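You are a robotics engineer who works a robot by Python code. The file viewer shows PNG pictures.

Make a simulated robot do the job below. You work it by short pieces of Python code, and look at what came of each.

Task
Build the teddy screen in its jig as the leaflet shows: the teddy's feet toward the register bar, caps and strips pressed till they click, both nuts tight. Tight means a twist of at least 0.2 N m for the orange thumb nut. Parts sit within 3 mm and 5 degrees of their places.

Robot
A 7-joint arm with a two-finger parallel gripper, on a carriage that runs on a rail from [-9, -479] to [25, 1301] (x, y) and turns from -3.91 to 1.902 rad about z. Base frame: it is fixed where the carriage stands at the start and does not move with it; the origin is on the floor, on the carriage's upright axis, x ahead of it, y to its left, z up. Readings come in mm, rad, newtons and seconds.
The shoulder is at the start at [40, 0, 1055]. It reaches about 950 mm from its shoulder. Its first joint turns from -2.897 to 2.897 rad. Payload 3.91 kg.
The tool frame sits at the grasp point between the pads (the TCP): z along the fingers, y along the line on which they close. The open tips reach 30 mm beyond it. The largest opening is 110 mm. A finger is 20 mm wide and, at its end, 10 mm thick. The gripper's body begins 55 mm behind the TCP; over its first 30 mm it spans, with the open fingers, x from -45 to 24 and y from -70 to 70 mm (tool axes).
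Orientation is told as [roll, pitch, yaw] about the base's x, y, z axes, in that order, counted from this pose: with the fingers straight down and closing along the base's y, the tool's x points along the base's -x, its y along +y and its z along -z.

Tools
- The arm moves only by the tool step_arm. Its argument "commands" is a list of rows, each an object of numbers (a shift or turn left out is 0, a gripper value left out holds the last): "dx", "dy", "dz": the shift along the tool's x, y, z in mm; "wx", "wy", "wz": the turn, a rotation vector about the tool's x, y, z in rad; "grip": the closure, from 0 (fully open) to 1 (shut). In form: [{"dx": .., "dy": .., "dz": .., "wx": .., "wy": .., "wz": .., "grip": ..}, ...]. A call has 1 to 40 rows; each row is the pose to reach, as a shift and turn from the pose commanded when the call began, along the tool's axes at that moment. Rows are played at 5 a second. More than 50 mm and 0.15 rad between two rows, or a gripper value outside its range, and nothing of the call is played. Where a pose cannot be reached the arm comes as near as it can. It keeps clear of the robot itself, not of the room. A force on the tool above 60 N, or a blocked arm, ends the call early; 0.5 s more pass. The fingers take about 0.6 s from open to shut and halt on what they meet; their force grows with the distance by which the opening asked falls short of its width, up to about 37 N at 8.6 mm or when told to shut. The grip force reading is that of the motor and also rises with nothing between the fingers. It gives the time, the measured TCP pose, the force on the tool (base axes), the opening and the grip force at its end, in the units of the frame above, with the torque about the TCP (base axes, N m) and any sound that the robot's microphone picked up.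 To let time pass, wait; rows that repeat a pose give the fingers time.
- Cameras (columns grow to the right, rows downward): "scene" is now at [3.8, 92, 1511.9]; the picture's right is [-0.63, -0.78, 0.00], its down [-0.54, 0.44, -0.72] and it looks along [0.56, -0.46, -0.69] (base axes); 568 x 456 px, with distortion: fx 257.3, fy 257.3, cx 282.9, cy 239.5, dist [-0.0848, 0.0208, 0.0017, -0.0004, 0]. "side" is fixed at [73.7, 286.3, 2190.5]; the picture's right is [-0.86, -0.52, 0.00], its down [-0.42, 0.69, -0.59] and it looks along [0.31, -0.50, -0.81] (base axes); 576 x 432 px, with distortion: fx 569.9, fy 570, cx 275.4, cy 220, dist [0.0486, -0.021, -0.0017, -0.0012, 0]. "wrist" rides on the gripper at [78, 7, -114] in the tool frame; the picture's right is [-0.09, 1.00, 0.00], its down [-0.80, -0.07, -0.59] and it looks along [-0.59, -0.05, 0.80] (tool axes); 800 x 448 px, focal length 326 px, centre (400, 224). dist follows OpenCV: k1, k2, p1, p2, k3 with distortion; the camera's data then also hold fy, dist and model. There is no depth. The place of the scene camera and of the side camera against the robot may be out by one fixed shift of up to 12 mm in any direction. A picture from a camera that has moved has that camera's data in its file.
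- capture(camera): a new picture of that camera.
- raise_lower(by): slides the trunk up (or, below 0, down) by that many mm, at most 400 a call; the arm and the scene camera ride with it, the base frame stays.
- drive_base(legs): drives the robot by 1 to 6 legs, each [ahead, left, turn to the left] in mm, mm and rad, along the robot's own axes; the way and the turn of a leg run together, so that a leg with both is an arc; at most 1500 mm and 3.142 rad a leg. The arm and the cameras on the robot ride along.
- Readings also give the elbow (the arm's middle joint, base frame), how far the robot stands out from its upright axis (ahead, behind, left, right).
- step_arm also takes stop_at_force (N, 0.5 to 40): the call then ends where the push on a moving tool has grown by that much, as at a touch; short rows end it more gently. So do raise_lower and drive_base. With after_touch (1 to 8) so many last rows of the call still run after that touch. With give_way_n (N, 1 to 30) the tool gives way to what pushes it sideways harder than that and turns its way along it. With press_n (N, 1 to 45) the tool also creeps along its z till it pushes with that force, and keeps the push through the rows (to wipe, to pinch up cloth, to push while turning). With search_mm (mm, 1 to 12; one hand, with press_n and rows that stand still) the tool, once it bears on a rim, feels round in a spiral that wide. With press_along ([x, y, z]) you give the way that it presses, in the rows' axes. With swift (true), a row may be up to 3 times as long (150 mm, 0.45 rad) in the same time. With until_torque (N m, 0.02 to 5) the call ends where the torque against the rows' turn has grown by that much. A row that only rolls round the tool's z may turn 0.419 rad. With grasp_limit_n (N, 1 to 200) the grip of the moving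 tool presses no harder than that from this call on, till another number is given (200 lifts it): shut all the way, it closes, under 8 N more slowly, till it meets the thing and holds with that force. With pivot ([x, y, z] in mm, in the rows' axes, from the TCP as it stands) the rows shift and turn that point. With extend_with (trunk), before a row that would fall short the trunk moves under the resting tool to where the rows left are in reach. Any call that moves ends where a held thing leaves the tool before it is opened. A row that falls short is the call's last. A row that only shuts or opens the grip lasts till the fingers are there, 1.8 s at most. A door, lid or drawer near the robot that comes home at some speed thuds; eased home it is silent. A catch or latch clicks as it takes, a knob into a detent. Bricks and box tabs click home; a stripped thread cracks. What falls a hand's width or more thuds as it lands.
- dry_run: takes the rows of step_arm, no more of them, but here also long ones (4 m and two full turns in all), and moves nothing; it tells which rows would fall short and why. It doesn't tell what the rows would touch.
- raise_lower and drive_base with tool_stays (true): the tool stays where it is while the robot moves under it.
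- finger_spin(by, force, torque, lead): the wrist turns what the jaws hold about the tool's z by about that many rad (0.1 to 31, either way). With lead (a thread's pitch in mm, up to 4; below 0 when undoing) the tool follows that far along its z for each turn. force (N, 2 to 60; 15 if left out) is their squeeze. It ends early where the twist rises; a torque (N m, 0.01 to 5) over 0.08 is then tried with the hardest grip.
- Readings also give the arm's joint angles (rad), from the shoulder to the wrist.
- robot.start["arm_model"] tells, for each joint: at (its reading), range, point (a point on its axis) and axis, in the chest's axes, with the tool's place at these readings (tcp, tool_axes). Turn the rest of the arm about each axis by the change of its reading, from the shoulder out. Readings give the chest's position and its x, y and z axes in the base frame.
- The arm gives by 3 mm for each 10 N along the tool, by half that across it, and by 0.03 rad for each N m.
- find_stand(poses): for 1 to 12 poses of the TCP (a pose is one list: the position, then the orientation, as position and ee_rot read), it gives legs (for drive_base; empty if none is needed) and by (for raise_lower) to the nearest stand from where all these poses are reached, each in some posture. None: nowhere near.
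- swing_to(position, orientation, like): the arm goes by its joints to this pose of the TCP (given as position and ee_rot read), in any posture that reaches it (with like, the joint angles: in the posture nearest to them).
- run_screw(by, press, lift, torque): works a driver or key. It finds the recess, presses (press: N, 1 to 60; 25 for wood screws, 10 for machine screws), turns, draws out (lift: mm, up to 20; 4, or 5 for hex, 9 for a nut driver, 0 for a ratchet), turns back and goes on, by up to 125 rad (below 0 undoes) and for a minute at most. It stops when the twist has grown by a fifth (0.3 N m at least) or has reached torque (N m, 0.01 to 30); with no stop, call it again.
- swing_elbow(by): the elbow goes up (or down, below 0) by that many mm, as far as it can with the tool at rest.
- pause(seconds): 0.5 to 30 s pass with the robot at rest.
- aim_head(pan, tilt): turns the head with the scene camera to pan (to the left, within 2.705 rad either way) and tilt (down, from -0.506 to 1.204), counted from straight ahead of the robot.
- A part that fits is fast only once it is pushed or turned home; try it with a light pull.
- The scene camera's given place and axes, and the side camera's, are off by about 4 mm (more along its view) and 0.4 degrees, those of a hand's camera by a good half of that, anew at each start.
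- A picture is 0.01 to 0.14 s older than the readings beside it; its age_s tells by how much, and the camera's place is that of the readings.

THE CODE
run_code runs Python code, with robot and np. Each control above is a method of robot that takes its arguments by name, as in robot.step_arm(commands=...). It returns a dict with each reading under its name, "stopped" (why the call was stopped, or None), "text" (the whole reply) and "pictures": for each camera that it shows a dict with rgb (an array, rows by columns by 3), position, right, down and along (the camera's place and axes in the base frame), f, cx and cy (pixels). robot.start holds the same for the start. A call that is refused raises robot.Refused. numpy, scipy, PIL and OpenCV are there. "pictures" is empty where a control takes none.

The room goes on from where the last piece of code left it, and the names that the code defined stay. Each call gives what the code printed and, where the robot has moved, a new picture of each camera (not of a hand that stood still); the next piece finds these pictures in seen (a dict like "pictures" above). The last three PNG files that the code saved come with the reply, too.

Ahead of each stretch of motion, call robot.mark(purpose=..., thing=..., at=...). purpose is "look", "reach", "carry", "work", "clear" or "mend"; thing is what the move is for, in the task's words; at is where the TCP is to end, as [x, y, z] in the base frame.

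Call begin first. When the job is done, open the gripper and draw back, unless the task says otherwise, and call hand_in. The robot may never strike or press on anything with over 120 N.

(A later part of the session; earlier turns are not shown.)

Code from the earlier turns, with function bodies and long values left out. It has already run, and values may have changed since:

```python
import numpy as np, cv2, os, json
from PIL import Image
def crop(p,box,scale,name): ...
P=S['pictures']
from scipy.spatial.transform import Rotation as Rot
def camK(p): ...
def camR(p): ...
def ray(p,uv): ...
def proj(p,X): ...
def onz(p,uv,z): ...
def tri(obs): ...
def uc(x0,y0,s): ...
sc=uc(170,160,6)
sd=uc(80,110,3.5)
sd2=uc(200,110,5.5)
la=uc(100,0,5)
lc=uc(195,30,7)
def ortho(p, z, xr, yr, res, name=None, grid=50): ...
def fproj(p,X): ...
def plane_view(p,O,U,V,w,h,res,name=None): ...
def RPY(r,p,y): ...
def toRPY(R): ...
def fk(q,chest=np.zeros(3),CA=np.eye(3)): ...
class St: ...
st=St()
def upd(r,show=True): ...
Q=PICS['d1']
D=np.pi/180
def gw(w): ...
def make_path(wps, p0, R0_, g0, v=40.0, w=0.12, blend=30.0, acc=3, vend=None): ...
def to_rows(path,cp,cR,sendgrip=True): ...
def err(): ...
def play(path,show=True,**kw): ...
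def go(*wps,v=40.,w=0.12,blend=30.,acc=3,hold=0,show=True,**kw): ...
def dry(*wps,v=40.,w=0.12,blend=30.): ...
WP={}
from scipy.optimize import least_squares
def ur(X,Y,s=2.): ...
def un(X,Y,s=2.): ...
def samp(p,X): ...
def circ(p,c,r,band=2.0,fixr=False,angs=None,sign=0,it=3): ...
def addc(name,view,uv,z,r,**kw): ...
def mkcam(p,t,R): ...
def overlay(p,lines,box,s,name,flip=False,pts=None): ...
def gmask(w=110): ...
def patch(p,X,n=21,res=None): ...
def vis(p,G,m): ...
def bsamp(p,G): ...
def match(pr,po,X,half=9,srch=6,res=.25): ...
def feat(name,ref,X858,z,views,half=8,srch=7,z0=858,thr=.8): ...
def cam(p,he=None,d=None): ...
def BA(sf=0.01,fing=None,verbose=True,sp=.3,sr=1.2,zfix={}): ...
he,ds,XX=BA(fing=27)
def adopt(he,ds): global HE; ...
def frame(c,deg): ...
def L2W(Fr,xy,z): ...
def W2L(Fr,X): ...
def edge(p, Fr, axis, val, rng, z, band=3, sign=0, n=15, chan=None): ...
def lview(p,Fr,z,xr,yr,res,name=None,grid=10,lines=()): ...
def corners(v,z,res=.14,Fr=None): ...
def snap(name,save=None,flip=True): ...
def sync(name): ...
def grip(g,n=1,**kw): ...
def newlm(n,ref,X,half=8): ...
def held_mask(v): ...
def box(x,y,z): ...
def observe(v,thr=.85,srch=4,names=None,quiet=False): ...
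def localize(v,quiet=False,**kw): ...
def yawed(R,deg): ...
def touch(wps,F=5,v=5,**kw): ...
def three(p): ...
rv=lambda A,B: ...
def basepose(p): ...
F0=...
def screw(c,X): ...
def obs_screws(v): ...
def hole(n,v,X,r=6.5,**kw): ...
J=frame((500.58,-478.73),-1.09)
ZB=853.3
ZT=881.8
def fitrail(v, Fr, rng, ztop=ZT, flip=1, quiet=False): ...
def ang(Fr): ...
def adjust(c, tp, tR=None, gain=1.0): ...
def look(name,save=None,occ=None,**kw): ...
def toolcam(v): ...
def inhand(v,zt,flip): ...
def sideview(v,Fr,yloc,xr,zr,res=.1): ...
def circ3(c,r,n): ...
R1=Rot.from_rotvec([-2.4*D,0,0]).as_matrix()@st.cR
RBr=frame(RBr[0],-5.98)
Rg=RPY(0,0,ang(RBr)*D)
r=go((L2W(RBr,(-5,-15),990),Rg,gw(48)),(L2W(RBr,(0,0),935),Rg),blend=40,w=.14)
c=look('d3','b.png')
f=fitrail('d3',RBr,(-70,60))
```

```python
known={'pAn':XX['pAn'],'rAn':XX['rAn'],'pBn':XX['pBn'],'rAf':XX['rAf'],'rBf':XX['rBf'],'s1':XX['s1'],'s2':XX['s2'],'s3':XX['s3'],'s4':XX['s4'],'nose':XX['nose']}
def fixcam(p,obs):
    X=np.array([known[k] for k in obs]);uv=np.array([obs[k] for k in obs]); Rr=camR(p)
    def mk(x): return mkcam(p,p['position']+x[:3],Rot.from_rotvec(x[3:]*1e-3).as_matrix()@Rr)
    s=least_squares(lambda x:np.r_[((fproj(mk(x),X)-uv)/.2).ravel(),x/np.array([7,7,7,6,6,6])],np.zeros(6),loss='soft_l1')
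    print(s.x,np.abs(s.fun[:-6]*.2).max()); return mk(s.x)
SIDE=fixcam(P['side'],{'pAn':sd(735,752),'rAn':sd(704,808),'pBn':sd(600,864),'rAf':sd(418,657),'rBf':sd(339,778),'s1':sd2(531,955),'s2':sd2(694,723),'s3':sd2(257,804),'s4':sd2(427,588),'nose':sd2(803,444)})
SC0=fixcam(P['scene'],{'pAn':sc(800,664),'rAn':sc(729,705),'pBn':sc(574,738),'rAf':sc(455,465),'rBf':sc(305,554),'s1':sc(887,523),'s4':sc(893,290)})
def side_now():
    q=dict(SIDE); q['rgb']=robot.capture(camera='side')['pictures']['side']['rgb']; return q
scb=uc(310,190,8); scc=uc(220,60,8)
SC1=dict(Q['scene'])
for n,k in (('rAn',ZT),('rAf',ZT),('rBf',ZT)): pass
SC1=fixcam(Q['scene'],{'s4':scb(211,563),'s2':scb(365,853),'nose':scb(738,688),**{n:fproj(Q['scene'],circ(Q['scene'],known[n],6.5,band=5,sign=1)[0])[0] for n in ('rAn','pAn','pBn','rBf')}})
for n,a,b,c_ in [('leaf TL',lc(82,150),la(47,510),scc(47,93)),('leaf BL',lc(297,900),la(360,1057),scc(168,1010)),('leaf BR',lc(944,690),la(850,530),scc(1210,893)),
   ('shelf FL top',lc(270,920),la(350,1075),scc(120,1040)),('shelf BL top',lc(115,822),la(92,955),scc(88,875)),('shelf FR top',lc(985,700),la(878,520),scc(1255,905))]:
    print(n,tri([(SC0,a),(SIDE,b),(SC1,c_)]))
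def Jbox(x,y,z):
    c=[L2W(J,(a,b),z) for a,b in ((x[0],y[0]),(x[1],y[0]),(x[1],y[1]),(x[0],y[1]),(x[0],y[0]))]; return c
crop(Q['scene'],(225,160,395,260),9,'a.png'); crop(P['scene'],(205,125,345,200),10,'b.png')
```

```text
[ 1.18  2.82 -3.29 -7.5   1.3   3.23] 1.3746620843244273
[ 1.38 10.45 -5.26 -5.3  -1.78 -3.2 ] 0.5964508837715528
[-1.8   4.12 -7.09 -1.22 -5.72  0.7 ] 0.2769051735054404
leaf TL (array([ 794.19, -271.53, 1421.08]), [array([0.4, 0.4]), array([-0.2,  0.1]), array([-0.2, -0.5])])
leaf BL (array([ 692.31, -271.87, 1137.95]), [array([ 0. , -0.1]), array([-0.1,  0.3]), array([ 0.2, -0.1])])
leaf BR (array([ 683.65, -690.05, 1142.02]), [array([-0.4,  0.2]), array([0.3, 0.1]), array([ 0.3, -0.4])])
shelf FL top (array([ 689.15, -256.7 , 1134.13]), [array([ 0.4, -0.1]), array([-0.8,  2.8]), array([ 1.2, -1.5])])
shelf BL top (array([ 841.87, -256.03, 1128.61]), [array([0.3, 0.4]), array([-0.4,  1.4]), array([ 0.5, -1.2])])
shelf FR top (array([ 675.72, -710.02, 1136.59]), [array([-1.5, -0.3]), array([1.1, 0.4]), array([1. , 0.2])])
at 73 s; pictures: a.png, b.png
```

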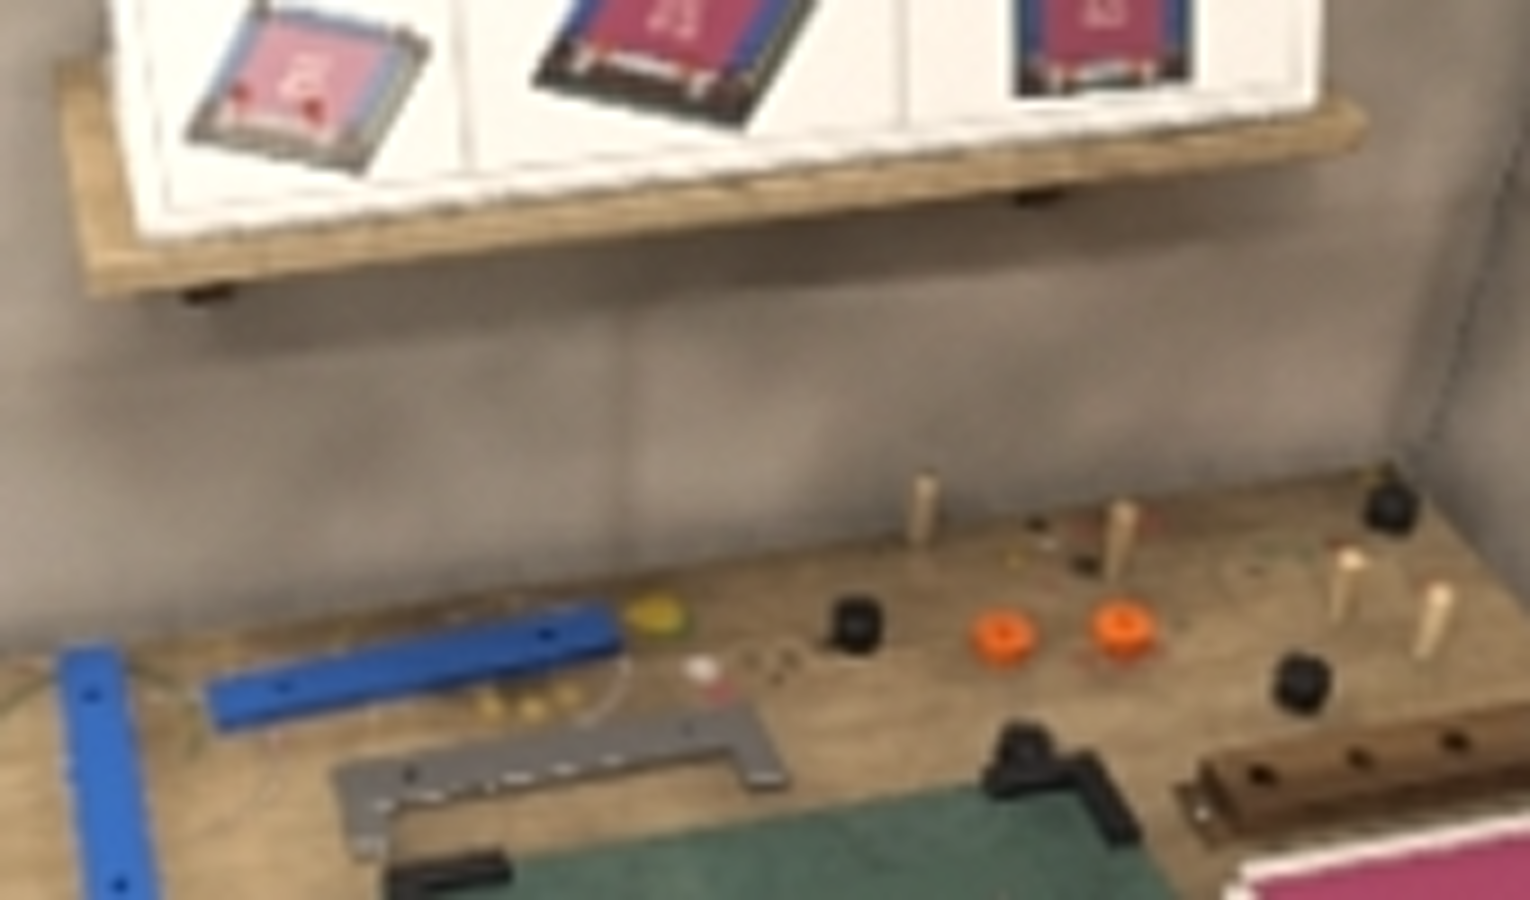

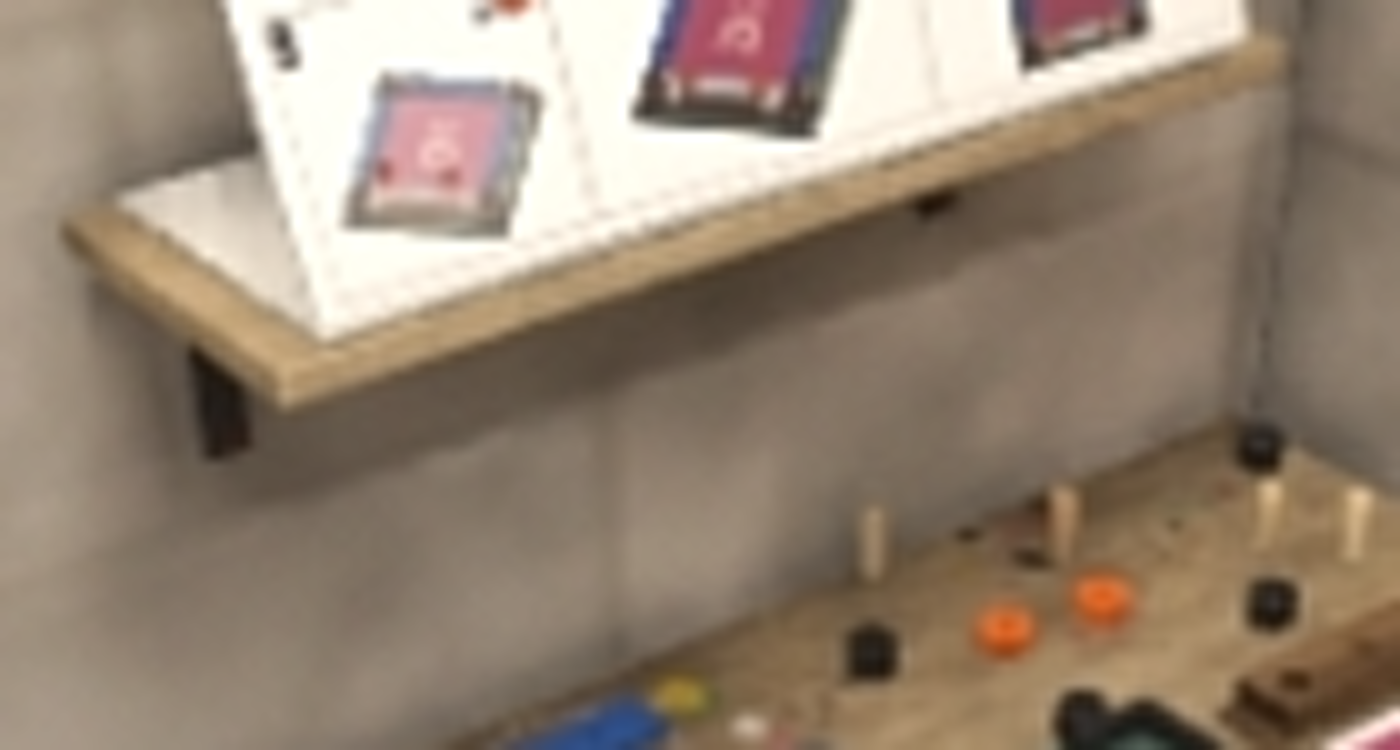

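```python
c=cam('d3')
cp,cR=adjust(c,L2W(f,(0.4,0),890),RPY(0,0,ang(f)*D))
r=go((cp+[0,0,22],cR),(cp,cR),v=20,blend=8)
assert abs(r['ft_force'][2])<4
r=grip(1.0); c=look('d4',occ=WP['a8']['occ']); print(W2L(f,c['t'])); inhand('d4',8,1)
a=lview(toolcam('d4'),F0,8,(40,75),(-20,20),.05,grid=5)
assert 27<r['gripper_width']<31
tgt=L2W(J,(120.6,0),902); Rj=RPY(0,0,88.91*D); Rt=Rot.from_rotvec([2.5*D,0,0]).as_matrix()@Rj
robot.mark(purpose='carry',thing='plain red rail',at=tgt.round(1).tolist())
r=go((st.cp+[0,0,85],None),([510,-300,975],RPY(0,0,35*D)),(tgt+[-8,8,68],Rt),(tgt+[0,3,30],Rt),blend=30,w=.14)
c=look('d5','a.png',occ=WP['a8']['occ']); print(W2L(J,c['t']),edge(c,J,0,151.7,(-65,-10),865.3,band=1.5)); inhand('d5',8,1)
Image.fromarray(np.hstack([a,lview(toolcam('d5'),F0,8,(40,75),(-20,20),.05,grid=5)])).save('b.png')
Image.fromarray(np.hstack([lview('d2',J,894,(-150,150),(70,160),.25),lview('d2',J,879.7,(-150,150),(70,160),.25)])).save('c.png')
```

```text
t 74.1 p [480.5, -104.1, 888.7] rpy [0.002, 0.004, -0.109] F [-1.0, -0.2, -0.5] T [0.03, 0.0, 0.02] w 47.5 ff 0.1 stop None
    joints allow a turn about the tool's z of : [3.142, -4.538]
   meas-cmd [-2.25  2.01 -0.82] [0.0057, 0.002, 0.0016] q [-0.436, 0.623, 0.101, 1.803, -0.08, 0.721, 0.689] elbow [260.4, -245.9, 1340.9] chest [-7.5, -360.3, 1054.9]
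t 75.1 p [480.3, -104.6, 889.0] rpy [0.002, 0.004, -0.109] F [-0.5, 0.3, 0.1] T [0.0, -0.1, -0.06] w 29.3 ff 36.7 stop None
    mean force : [-0.27, -0.13, 0.19]
    joints allow a turn about the tool's z of : [3.142, -4.538]
   meas-cmd [-2.45  1.51 -0.52] [0.0057, 0.002, 0.0016] q [-0.436, 0.623, 0.101, 1.805, -0.08, 0.721, 0.689] elbow [260.6, -249.3, 1341.4] chest [-7.5, -360.4, 1054.9]
  snap d4 [ 480.66 -104.76  889.9 ] [ 0.15  0.31 -6.24] -cmd [-2.09  1.35  0.38] [6.4 3.3 1.6]
  loc d4 0 [ 480.66 -104.76  889.9 ] [ 0.15  0.31 -6.24] d None -cmd [-2.09  1.35  0.38]
[-0.78 -2.86]
d4 in hand: stud [59.63 -0.24  6.5 ] 1.79 y@45 0.1 slope 0.0 width 29.53
t 79.4 p [621.9, -475.6, 931.5] rpy [0.003, -0.048, 1.553] F [0.3, 1.0, -1.7] T [0.04, 0.0, 0.01] w 29.3 ff 37.1 stop None
    joints allow a turn about the tool's z of : [5.411, -1.92]
   meas-cmd [ 0.74  2.42 -0.5 ] [0.0044, 0.0021, 0.0013] q [0.443, 0.773, 0.363, 1.431, -0.246, 0.997, -1.593] elbow [299.4, -471.1, 1300.7] chest [-7.4, -360.3, 1054.9]
  snap d5 [ 621.37 -476.56  931.29] [ 0.19 -2.68 89.07] -cmd [ 0.22  1.46 -0.71] [3.1 2.5 2.9]
  loc d5 4 [ 621.44 -475.63  931.16] [ 0.13 -2.69 89.17] d [ 0.06  0.94 -0.13  0.15 -1.    1.74] -cmd [ 0.28  2.4  -0.84]
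[120.77   5.4 ] (np.float64(151.63), np.float64(-0.11), 0.04)
d5 in hand: stud [59.96 -0.25  6.5 ] 2.6 y@45 -0.05 slope -0.11 width 29.77
at 79 s; pictures: scene, wrist, side, a.png, b.png, c.png
```

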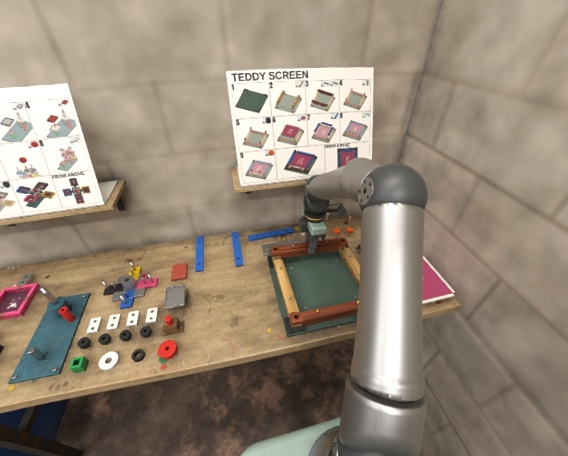

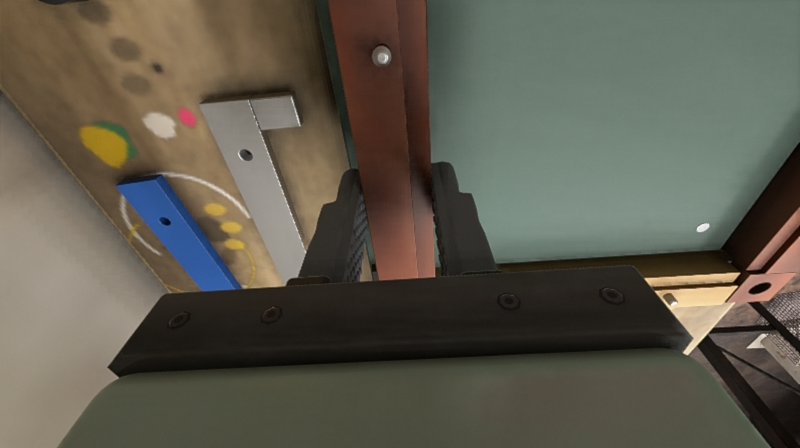

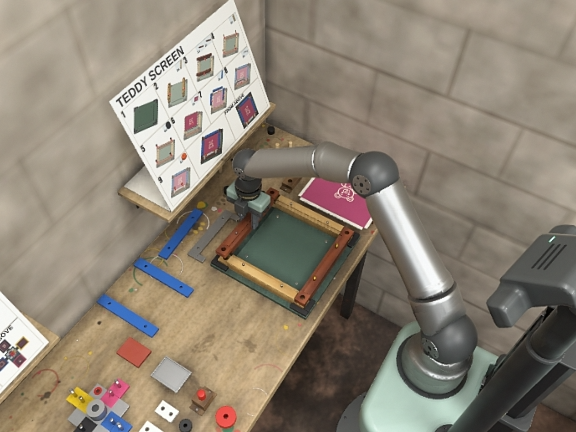

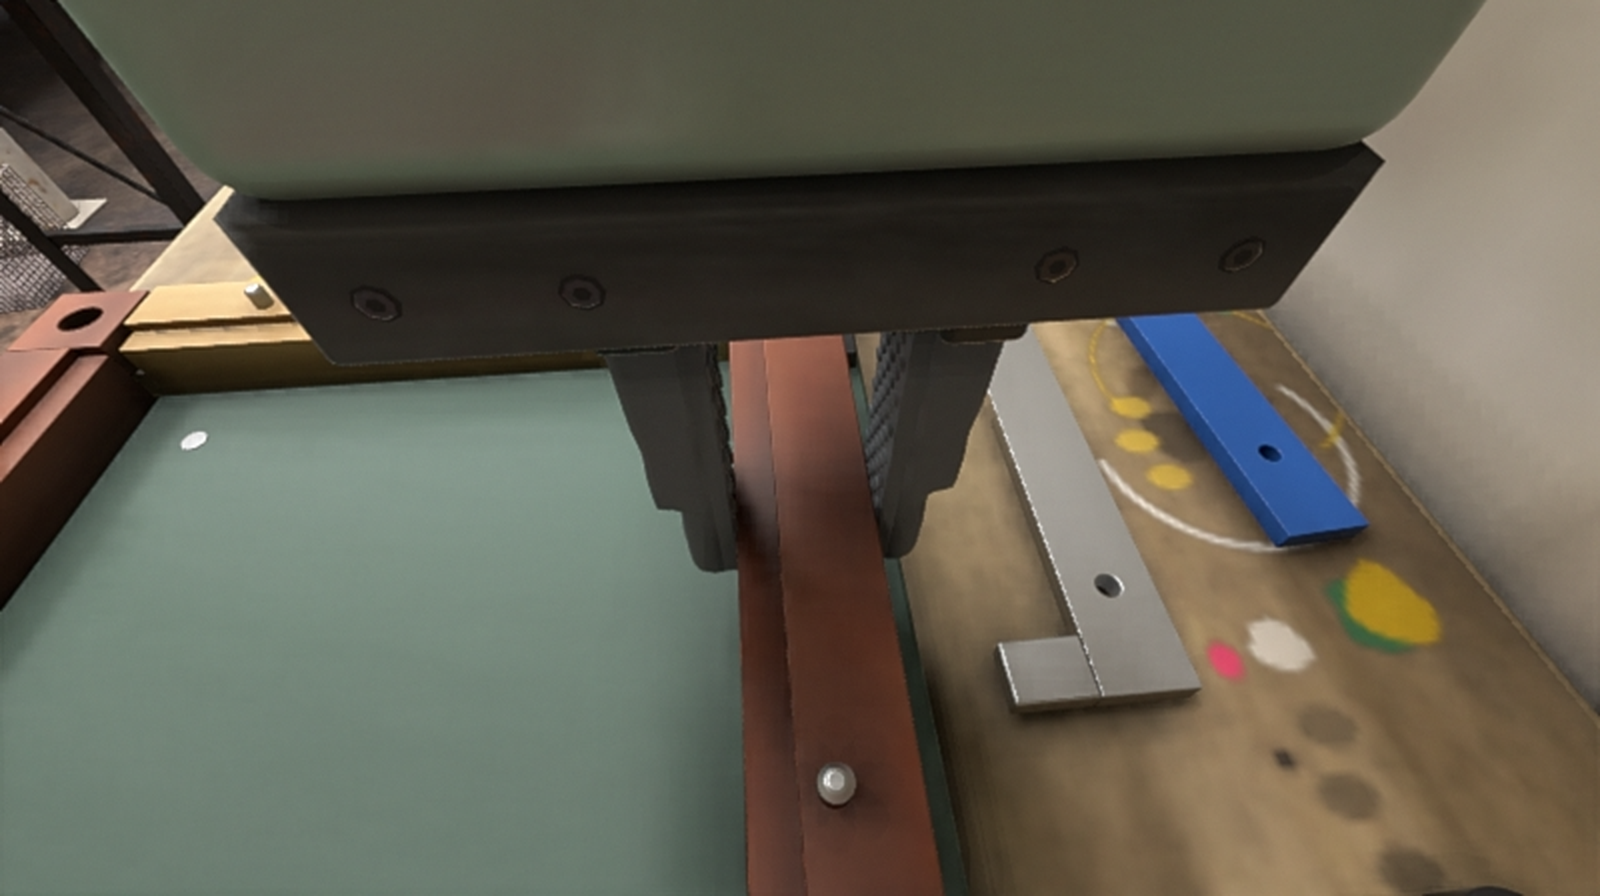

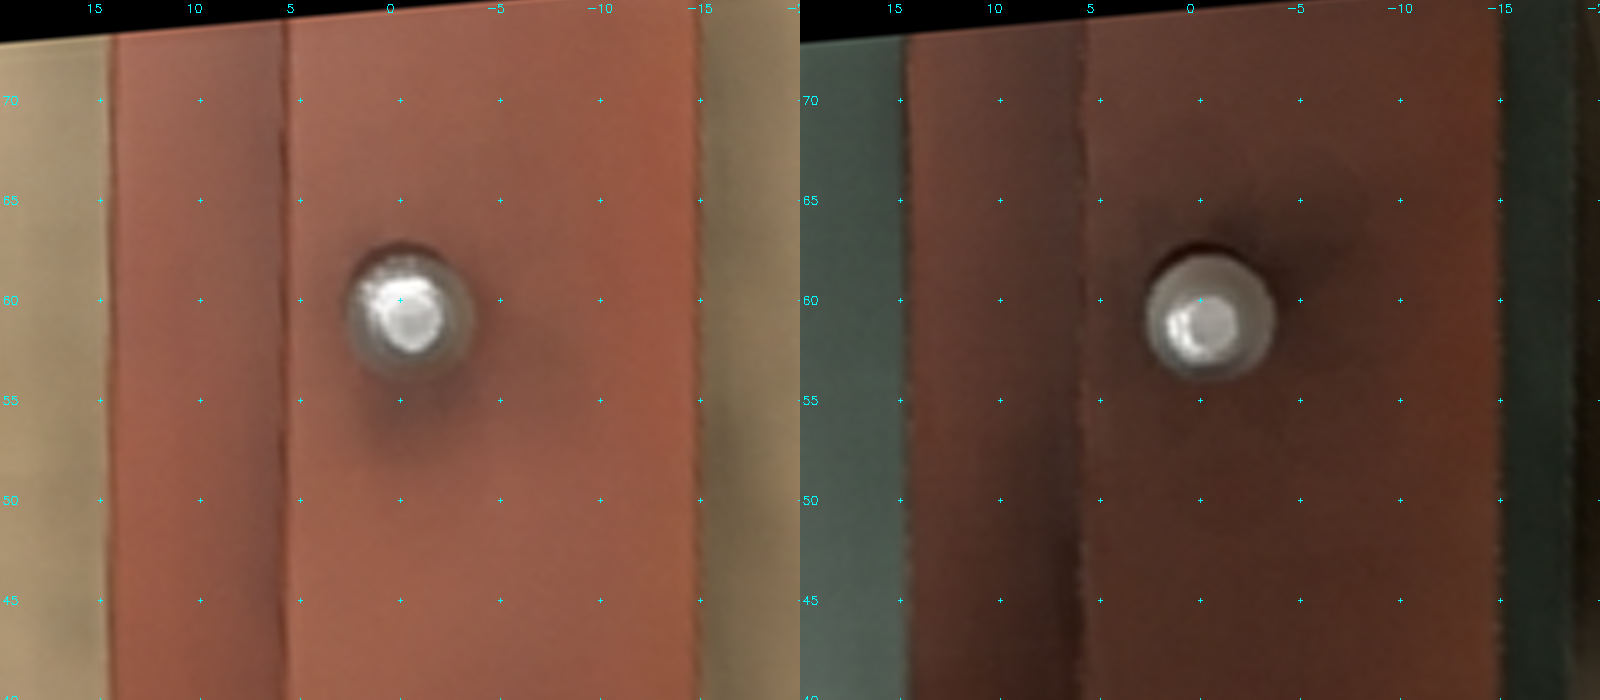

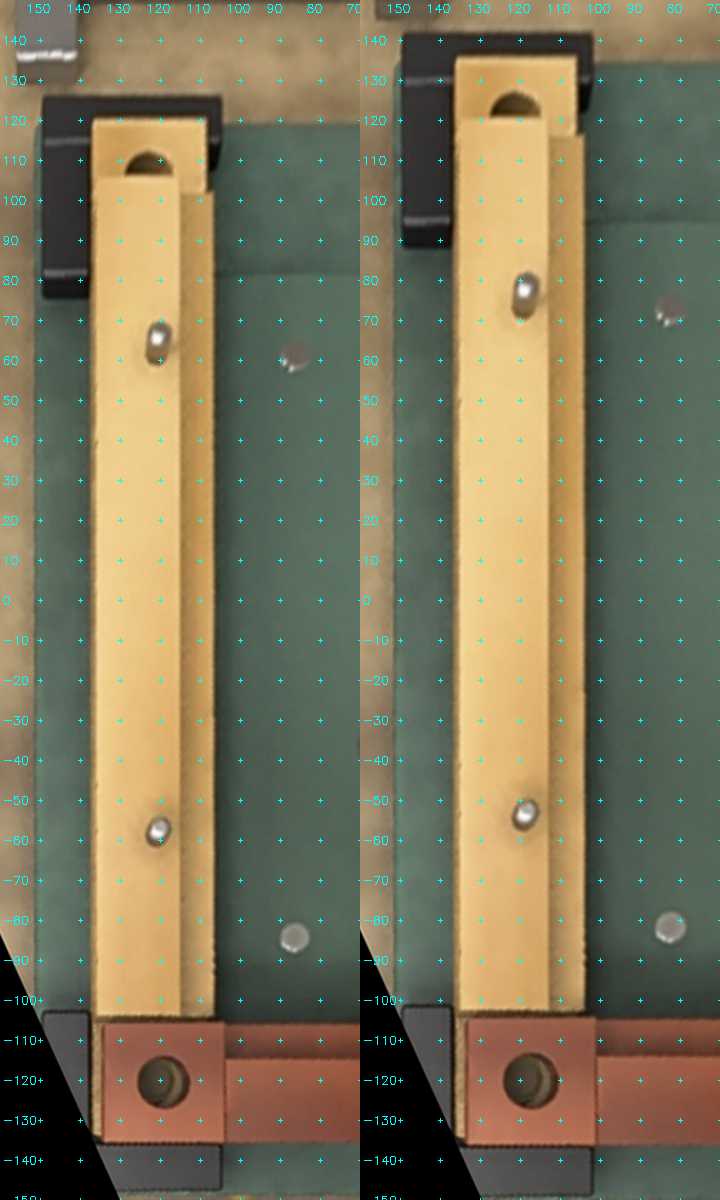

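```python
def Jv(d): return np.r_[J[1]@np.array(d[:2],float),d[2]]
c=cam('d5')
cp,cR=adjust(c,L2W(J,(122.0,2.0),916),Rt)
r=touch([(cp+[0,0,7],cR),(cp,cR)],F=3,v=4)
c=look('d6',occ=WP['a8']['occ']); print(W2L(J,c['t']),edge(c,J,0,151.7,(-65,-10),865.3,band=1.5)); inhand('d6',8,1)
```

```text
t 81.2 p [621.9, -479.5, 917.5] rpy [0.006, -0.036, 1.547] F [0.8, -0.3, -1.2] T [-0.01, -0.02, 0.03] w 29.3 ff 36.5 stop stopped in row 5: the force on the tool changed by as much as was asked; the commanded pose now lies on the row's line, as far along as the tool got
    joints allow a turn about the tool's z of : [5.411, -1.92]
    stopped in row 5 : the force on the tool changed by as much as was asked; the commanded pose now lies on the row's line, as far along as the tool got
  snap d6 [ 621.43 -480.7   917.75] [ 0.36 -2.07 88.68] -cmd [-0.47 -1.2   0.25] [-4.   7.1  0.8]
  loc d6 4 [ 621.83 -480.14  917.91] [ 0.27 -2.07 88.75] d [ 0.4   0.57  0.15 -0.03 -1.49  1.26] -cmd [-0.07 -0.64  0.41]
[121.25   0.9 ] (np.float64(151.71), np.float64(-0.19), 0.11)
d6 in hand: stud [58.87 -0.14  6.5 ] 2.58 y@45 0.1 slope -0.72 width 30.43
at 81 s; pictures: scene, wrist, side
```

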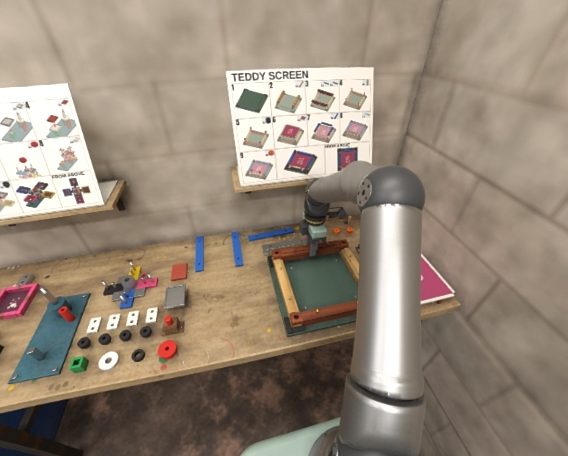

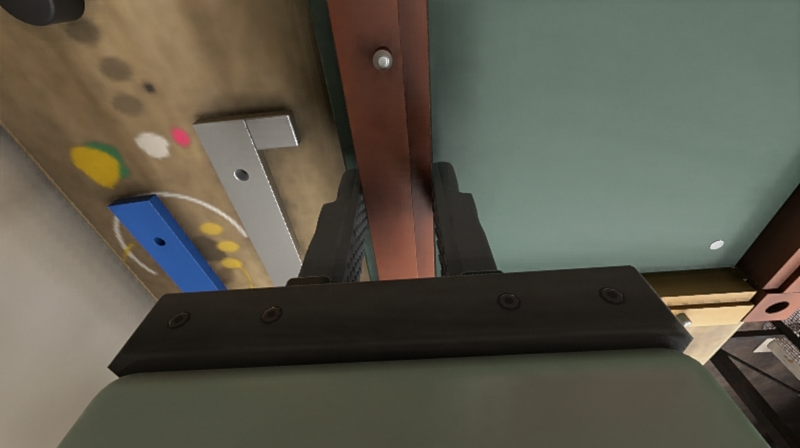

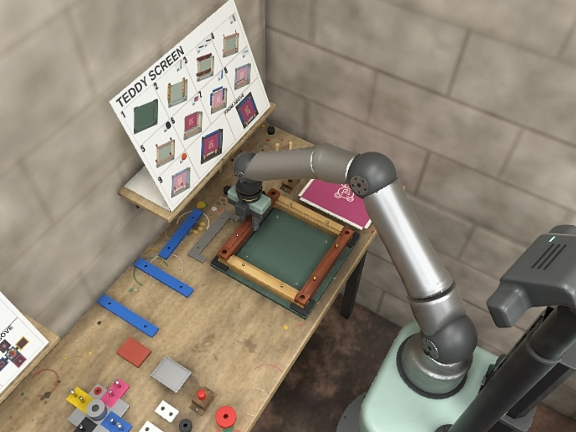

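```python
st.cp=c['t'].copy(); R1=yawed(st.cR,0.2)
r=touch([(st.cp+Jv((1.8,-0.3,0.3)),R1),(st.cp+Jv((1.8,-0.3,-7)),R1)],F=4,v=3)
c=look('d7',occ=WP['a8']['occ']); print(W2L(J,c['t']),edge(c,J,0,151.7,(-65,-10),865.3,band=1.5)); inhand('d7',8,1)
```

```text
t 82.6 p [624.0, -481.0, 913.7] rpy [0.003, -0.054, 1.556] F [0.7, 0.4, -0.6] T [-0.11, -0.04, -0.03] w 29.3 ff 37.3 stop stopped in row 4: the force on the tool changed by as much as was asked; the commanded pose now lies on the row's line, as far along as the tool got
    joints allow a turn about the tool's z of : [5.411, -1.745]
    stopped in row 4 : the force on the tool changed by as much as was asked; the commanded pose now lies on the row's line, as far along as the tool got
  snap d7 [ 623.08 -480.78  913.89] [ 0.19 -3.08 89.06] -cmd [-0.92  0.22  0.19] [13.5  3.8  3.9]
  loc d7 4 [ 623.18 -480.31  914.32] [ 0.13 -3.09 89.19] d [ 0.11  0.47  0.43  0.06 -1.04  2.15] -cmd [-0.82  0.69  0.62]
[122.61   0.75] (np.float64(151.69), np.float64(-0.36), 0.09)
d7 in hand: stud [59.19 -0.2   6.5 ] 2.6 y@45 0.03 slope -0.16 width 30.23
at 83 s; pictures: scene, wrist, side
```

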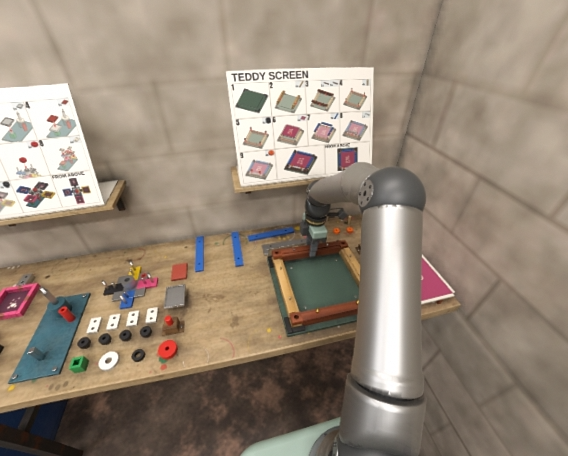

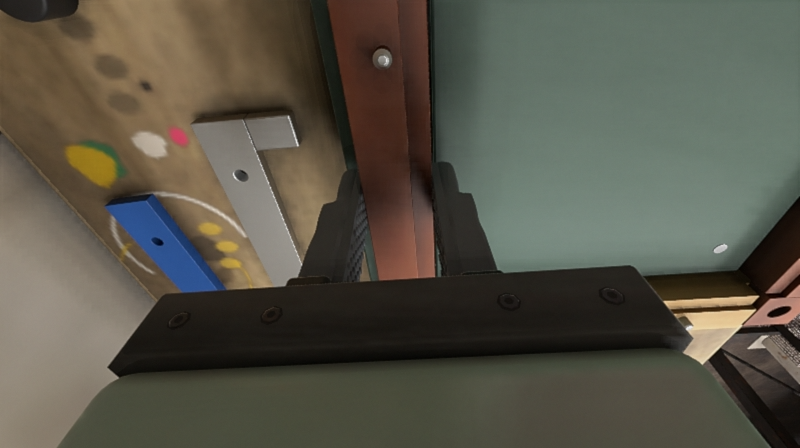

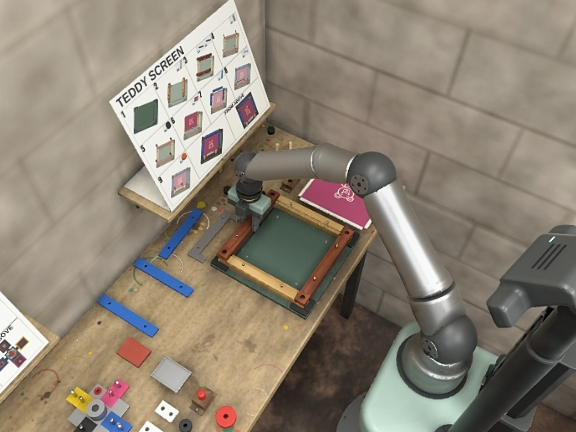

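```python
st.cp=c['t'].copy()
r=go((st.cp+Jv((0,-2.8,0.3)),None),v=2,acc=1)
r=touch([(st.cp+Jv((0,0,-4.5)),None)],F=5,v=2)
c=look('d8',occ=WP['a8']['occ']); print(W2L(J,c['t']),edge(c,J,0,151.7,(-65,-10),865.3,band=1.5)); inhand('d8',8,1)
```

```text
t 83.2 p [622.9, -483.0, 915.4] rpy [-0.005, -0.043, 1.554] F [-0.3, 0.2, -0.9] T [-0.01, 0.0, -0.05] w 29.3 ff 36.5 stop None
    joints allow a turn about the tool's z of : [5.411, -1.745]
   meas-cmd [-0.23  0.11  0.78] [0.0025, -0.0043, 0.0031] q [0.45, 0.794, 0.356, 1.438, -0.255, 0.962, -1.599] elbow [304.4, -476.5, 1295.2] chest [-7.5, -360.3, 1054.9]
t 84.2 p [624.2, -482.5, 912.5] rpy [0.001, -0.036, 1.551] F [-0.6, -0.4, 1.7] T [-0.32, -0.03, -0.02] w 29.3 ff 36.8 stop None
    joints allow a turn about the tool's z of : [5.411, -1.745]
  snap d8 [ 623.35 -482.93  912.32] [ 0.08 -2.   88.85] -cmd [0.22 0.18 2.19] [-5.5  2.1  0.1]
  loc d8 4 [ 623.33 -482.38  912.15] [ 0.01 -1.99 88.99] d [-0.02  0.55 -0.17 -0.1  -1.2   2.3 ] -cmd [0.2  0.73 2.02]
[122.8   -1.31] (np.float64(151.61), np.float64(-0.33), 0.08)
d8 in hand: stud [59.2  -0.07  6.5 ] 2.51 y@45 0.04 slope -0.2 width 30.25
at 84 s; pictures: scene, wrist, side
```

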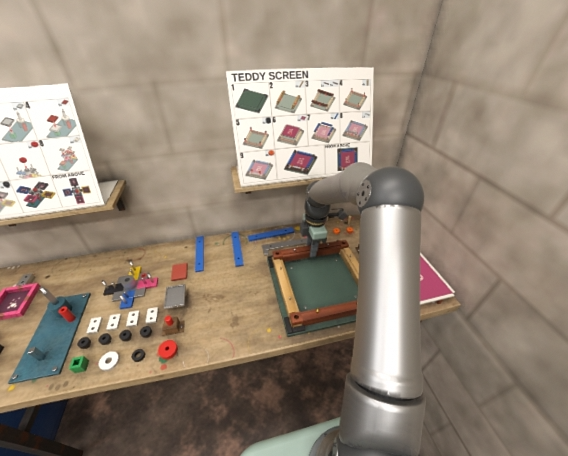

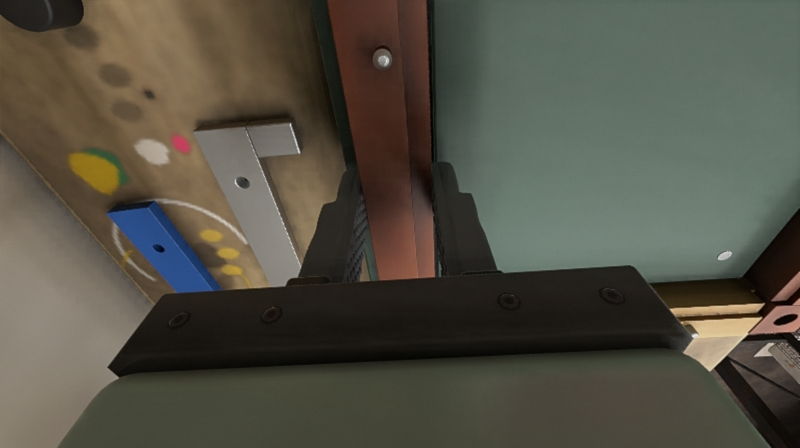

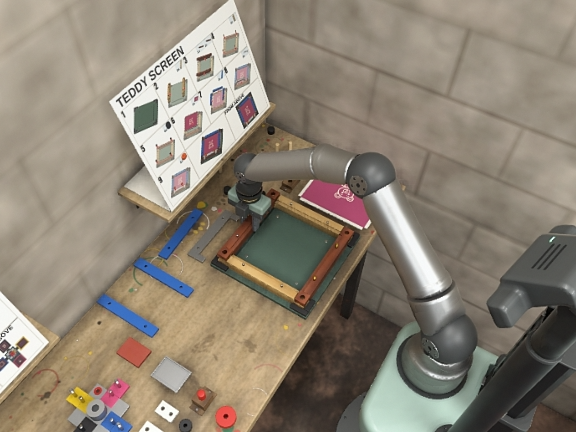

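```python
r=go((st.cp+Jv((-2.6,0.3,1.8)),None),v=2,acc=1)
r=touch([(st.cp+Jv((0,0,-15)),None)],F=8,v=3)
c=look('d9',occ=WP['a8']['occ']); print(W2L(J,c['t']),edge(c,J,0,151.7,(-65,-10),865.3,band=1.5)); inhand('d9',8,1)
```

```text
t 85.2 p [620.6, -482.6, 911.8] rpy [0.006, -0.045, 1.552] F [1.2, 0.9, -1.8] T [-0.01, 0.0, -0.01] w 29.3 ff 36.7 stop None
    joints allow a turn about the tool's z of : [5.411, -1.92]
   meas-cmd [ 0.06  0.16 -0.12] [0.0048, 0.0066, 0.0016] q [0.449, 0.799, 0.354, 1.442, -0.255, 0.96, -1.597] elbow [303.2, -478.1, 1295.6] chest [-7.4, -360.3, 1054.9]
t 87.1 p [620.2, -483.5, 903.5] rpy [0.007, -0.037, 1.552] F [-0.6, -0.4, 1.8] T [0.31, 0.07, 0.12] w 29.3 ff 37.2 stop stopped in row 6: the force on the tool changed by as much as was asked; the commanded pose now lies on the row's line, as far along as the tool got
    joints allow a turn about the tool's z of : [5.411, -1.92]
    stopped in row 6 : the force on the tool changed by as much as was asked; the commanded pose now lies on the row's line, as far along as the tool got
  snap d9 [ 619.74 -483.14  902.46] [ 0.32 -2.09 88.88] -cmd [-0.46  0.36 -1.04] [-3.8  6.4  0.8]
  loc d9 4 [ 619.78 -482.41  902.41] [ 0.25 -2.09 89.02] d [ 0.04  0.73 -0.05 -0.1  -1.26  2.31] -cmd [-0.42  1.09 -1.09]
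[119.24  -1.41] (np.float64(151.6), np.float64(-0.48), 0.09)
d9 in hand: stud [58.88 -0.17  6.5 ] 2.57 y@45 -0.06 slope -0.32 width 30.27
at 87 s; pictures: scene, wrist, side
```

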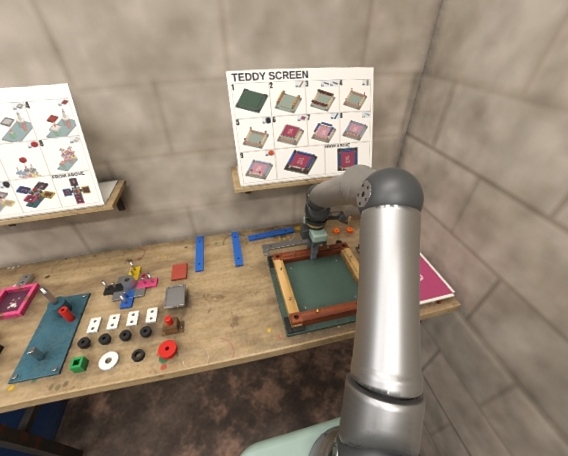

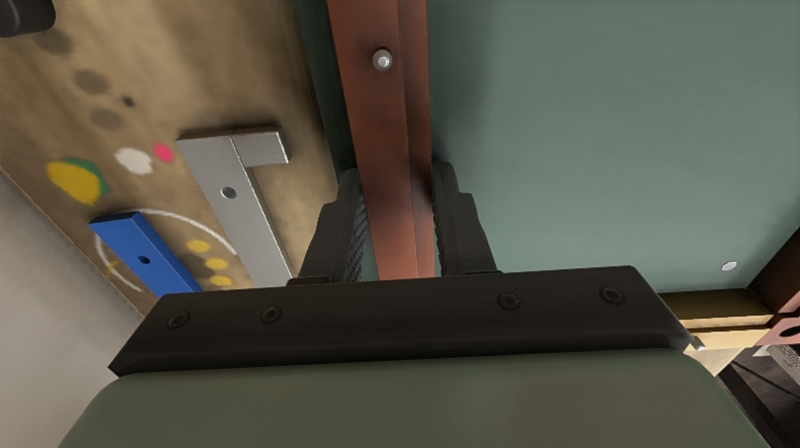

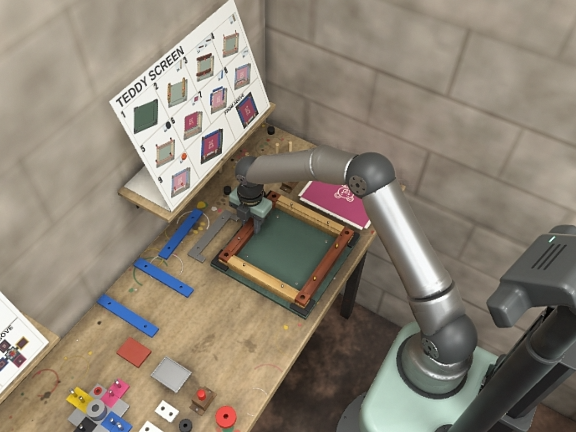

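```python
Image.fromarray(cv2.resize(WP['l1']['rgb'][140:260,290:510],None,fx=7,fy=7,interpolation=cv2.INTER_CUBIC)).save('a.png')
Image.fromarray(cv2.resize(WP['a2']['rgb'][300:410,0:110],None,fx=8,fy=8,interpolation=cv2.INTER_CUBIC)).save('b.png')
lview('l1',J,ZB,(100,400),(-440,0),.3,'c.png',grid=20)
```

```text
at 87 s; pictures: a.png, b.png, c.png
```

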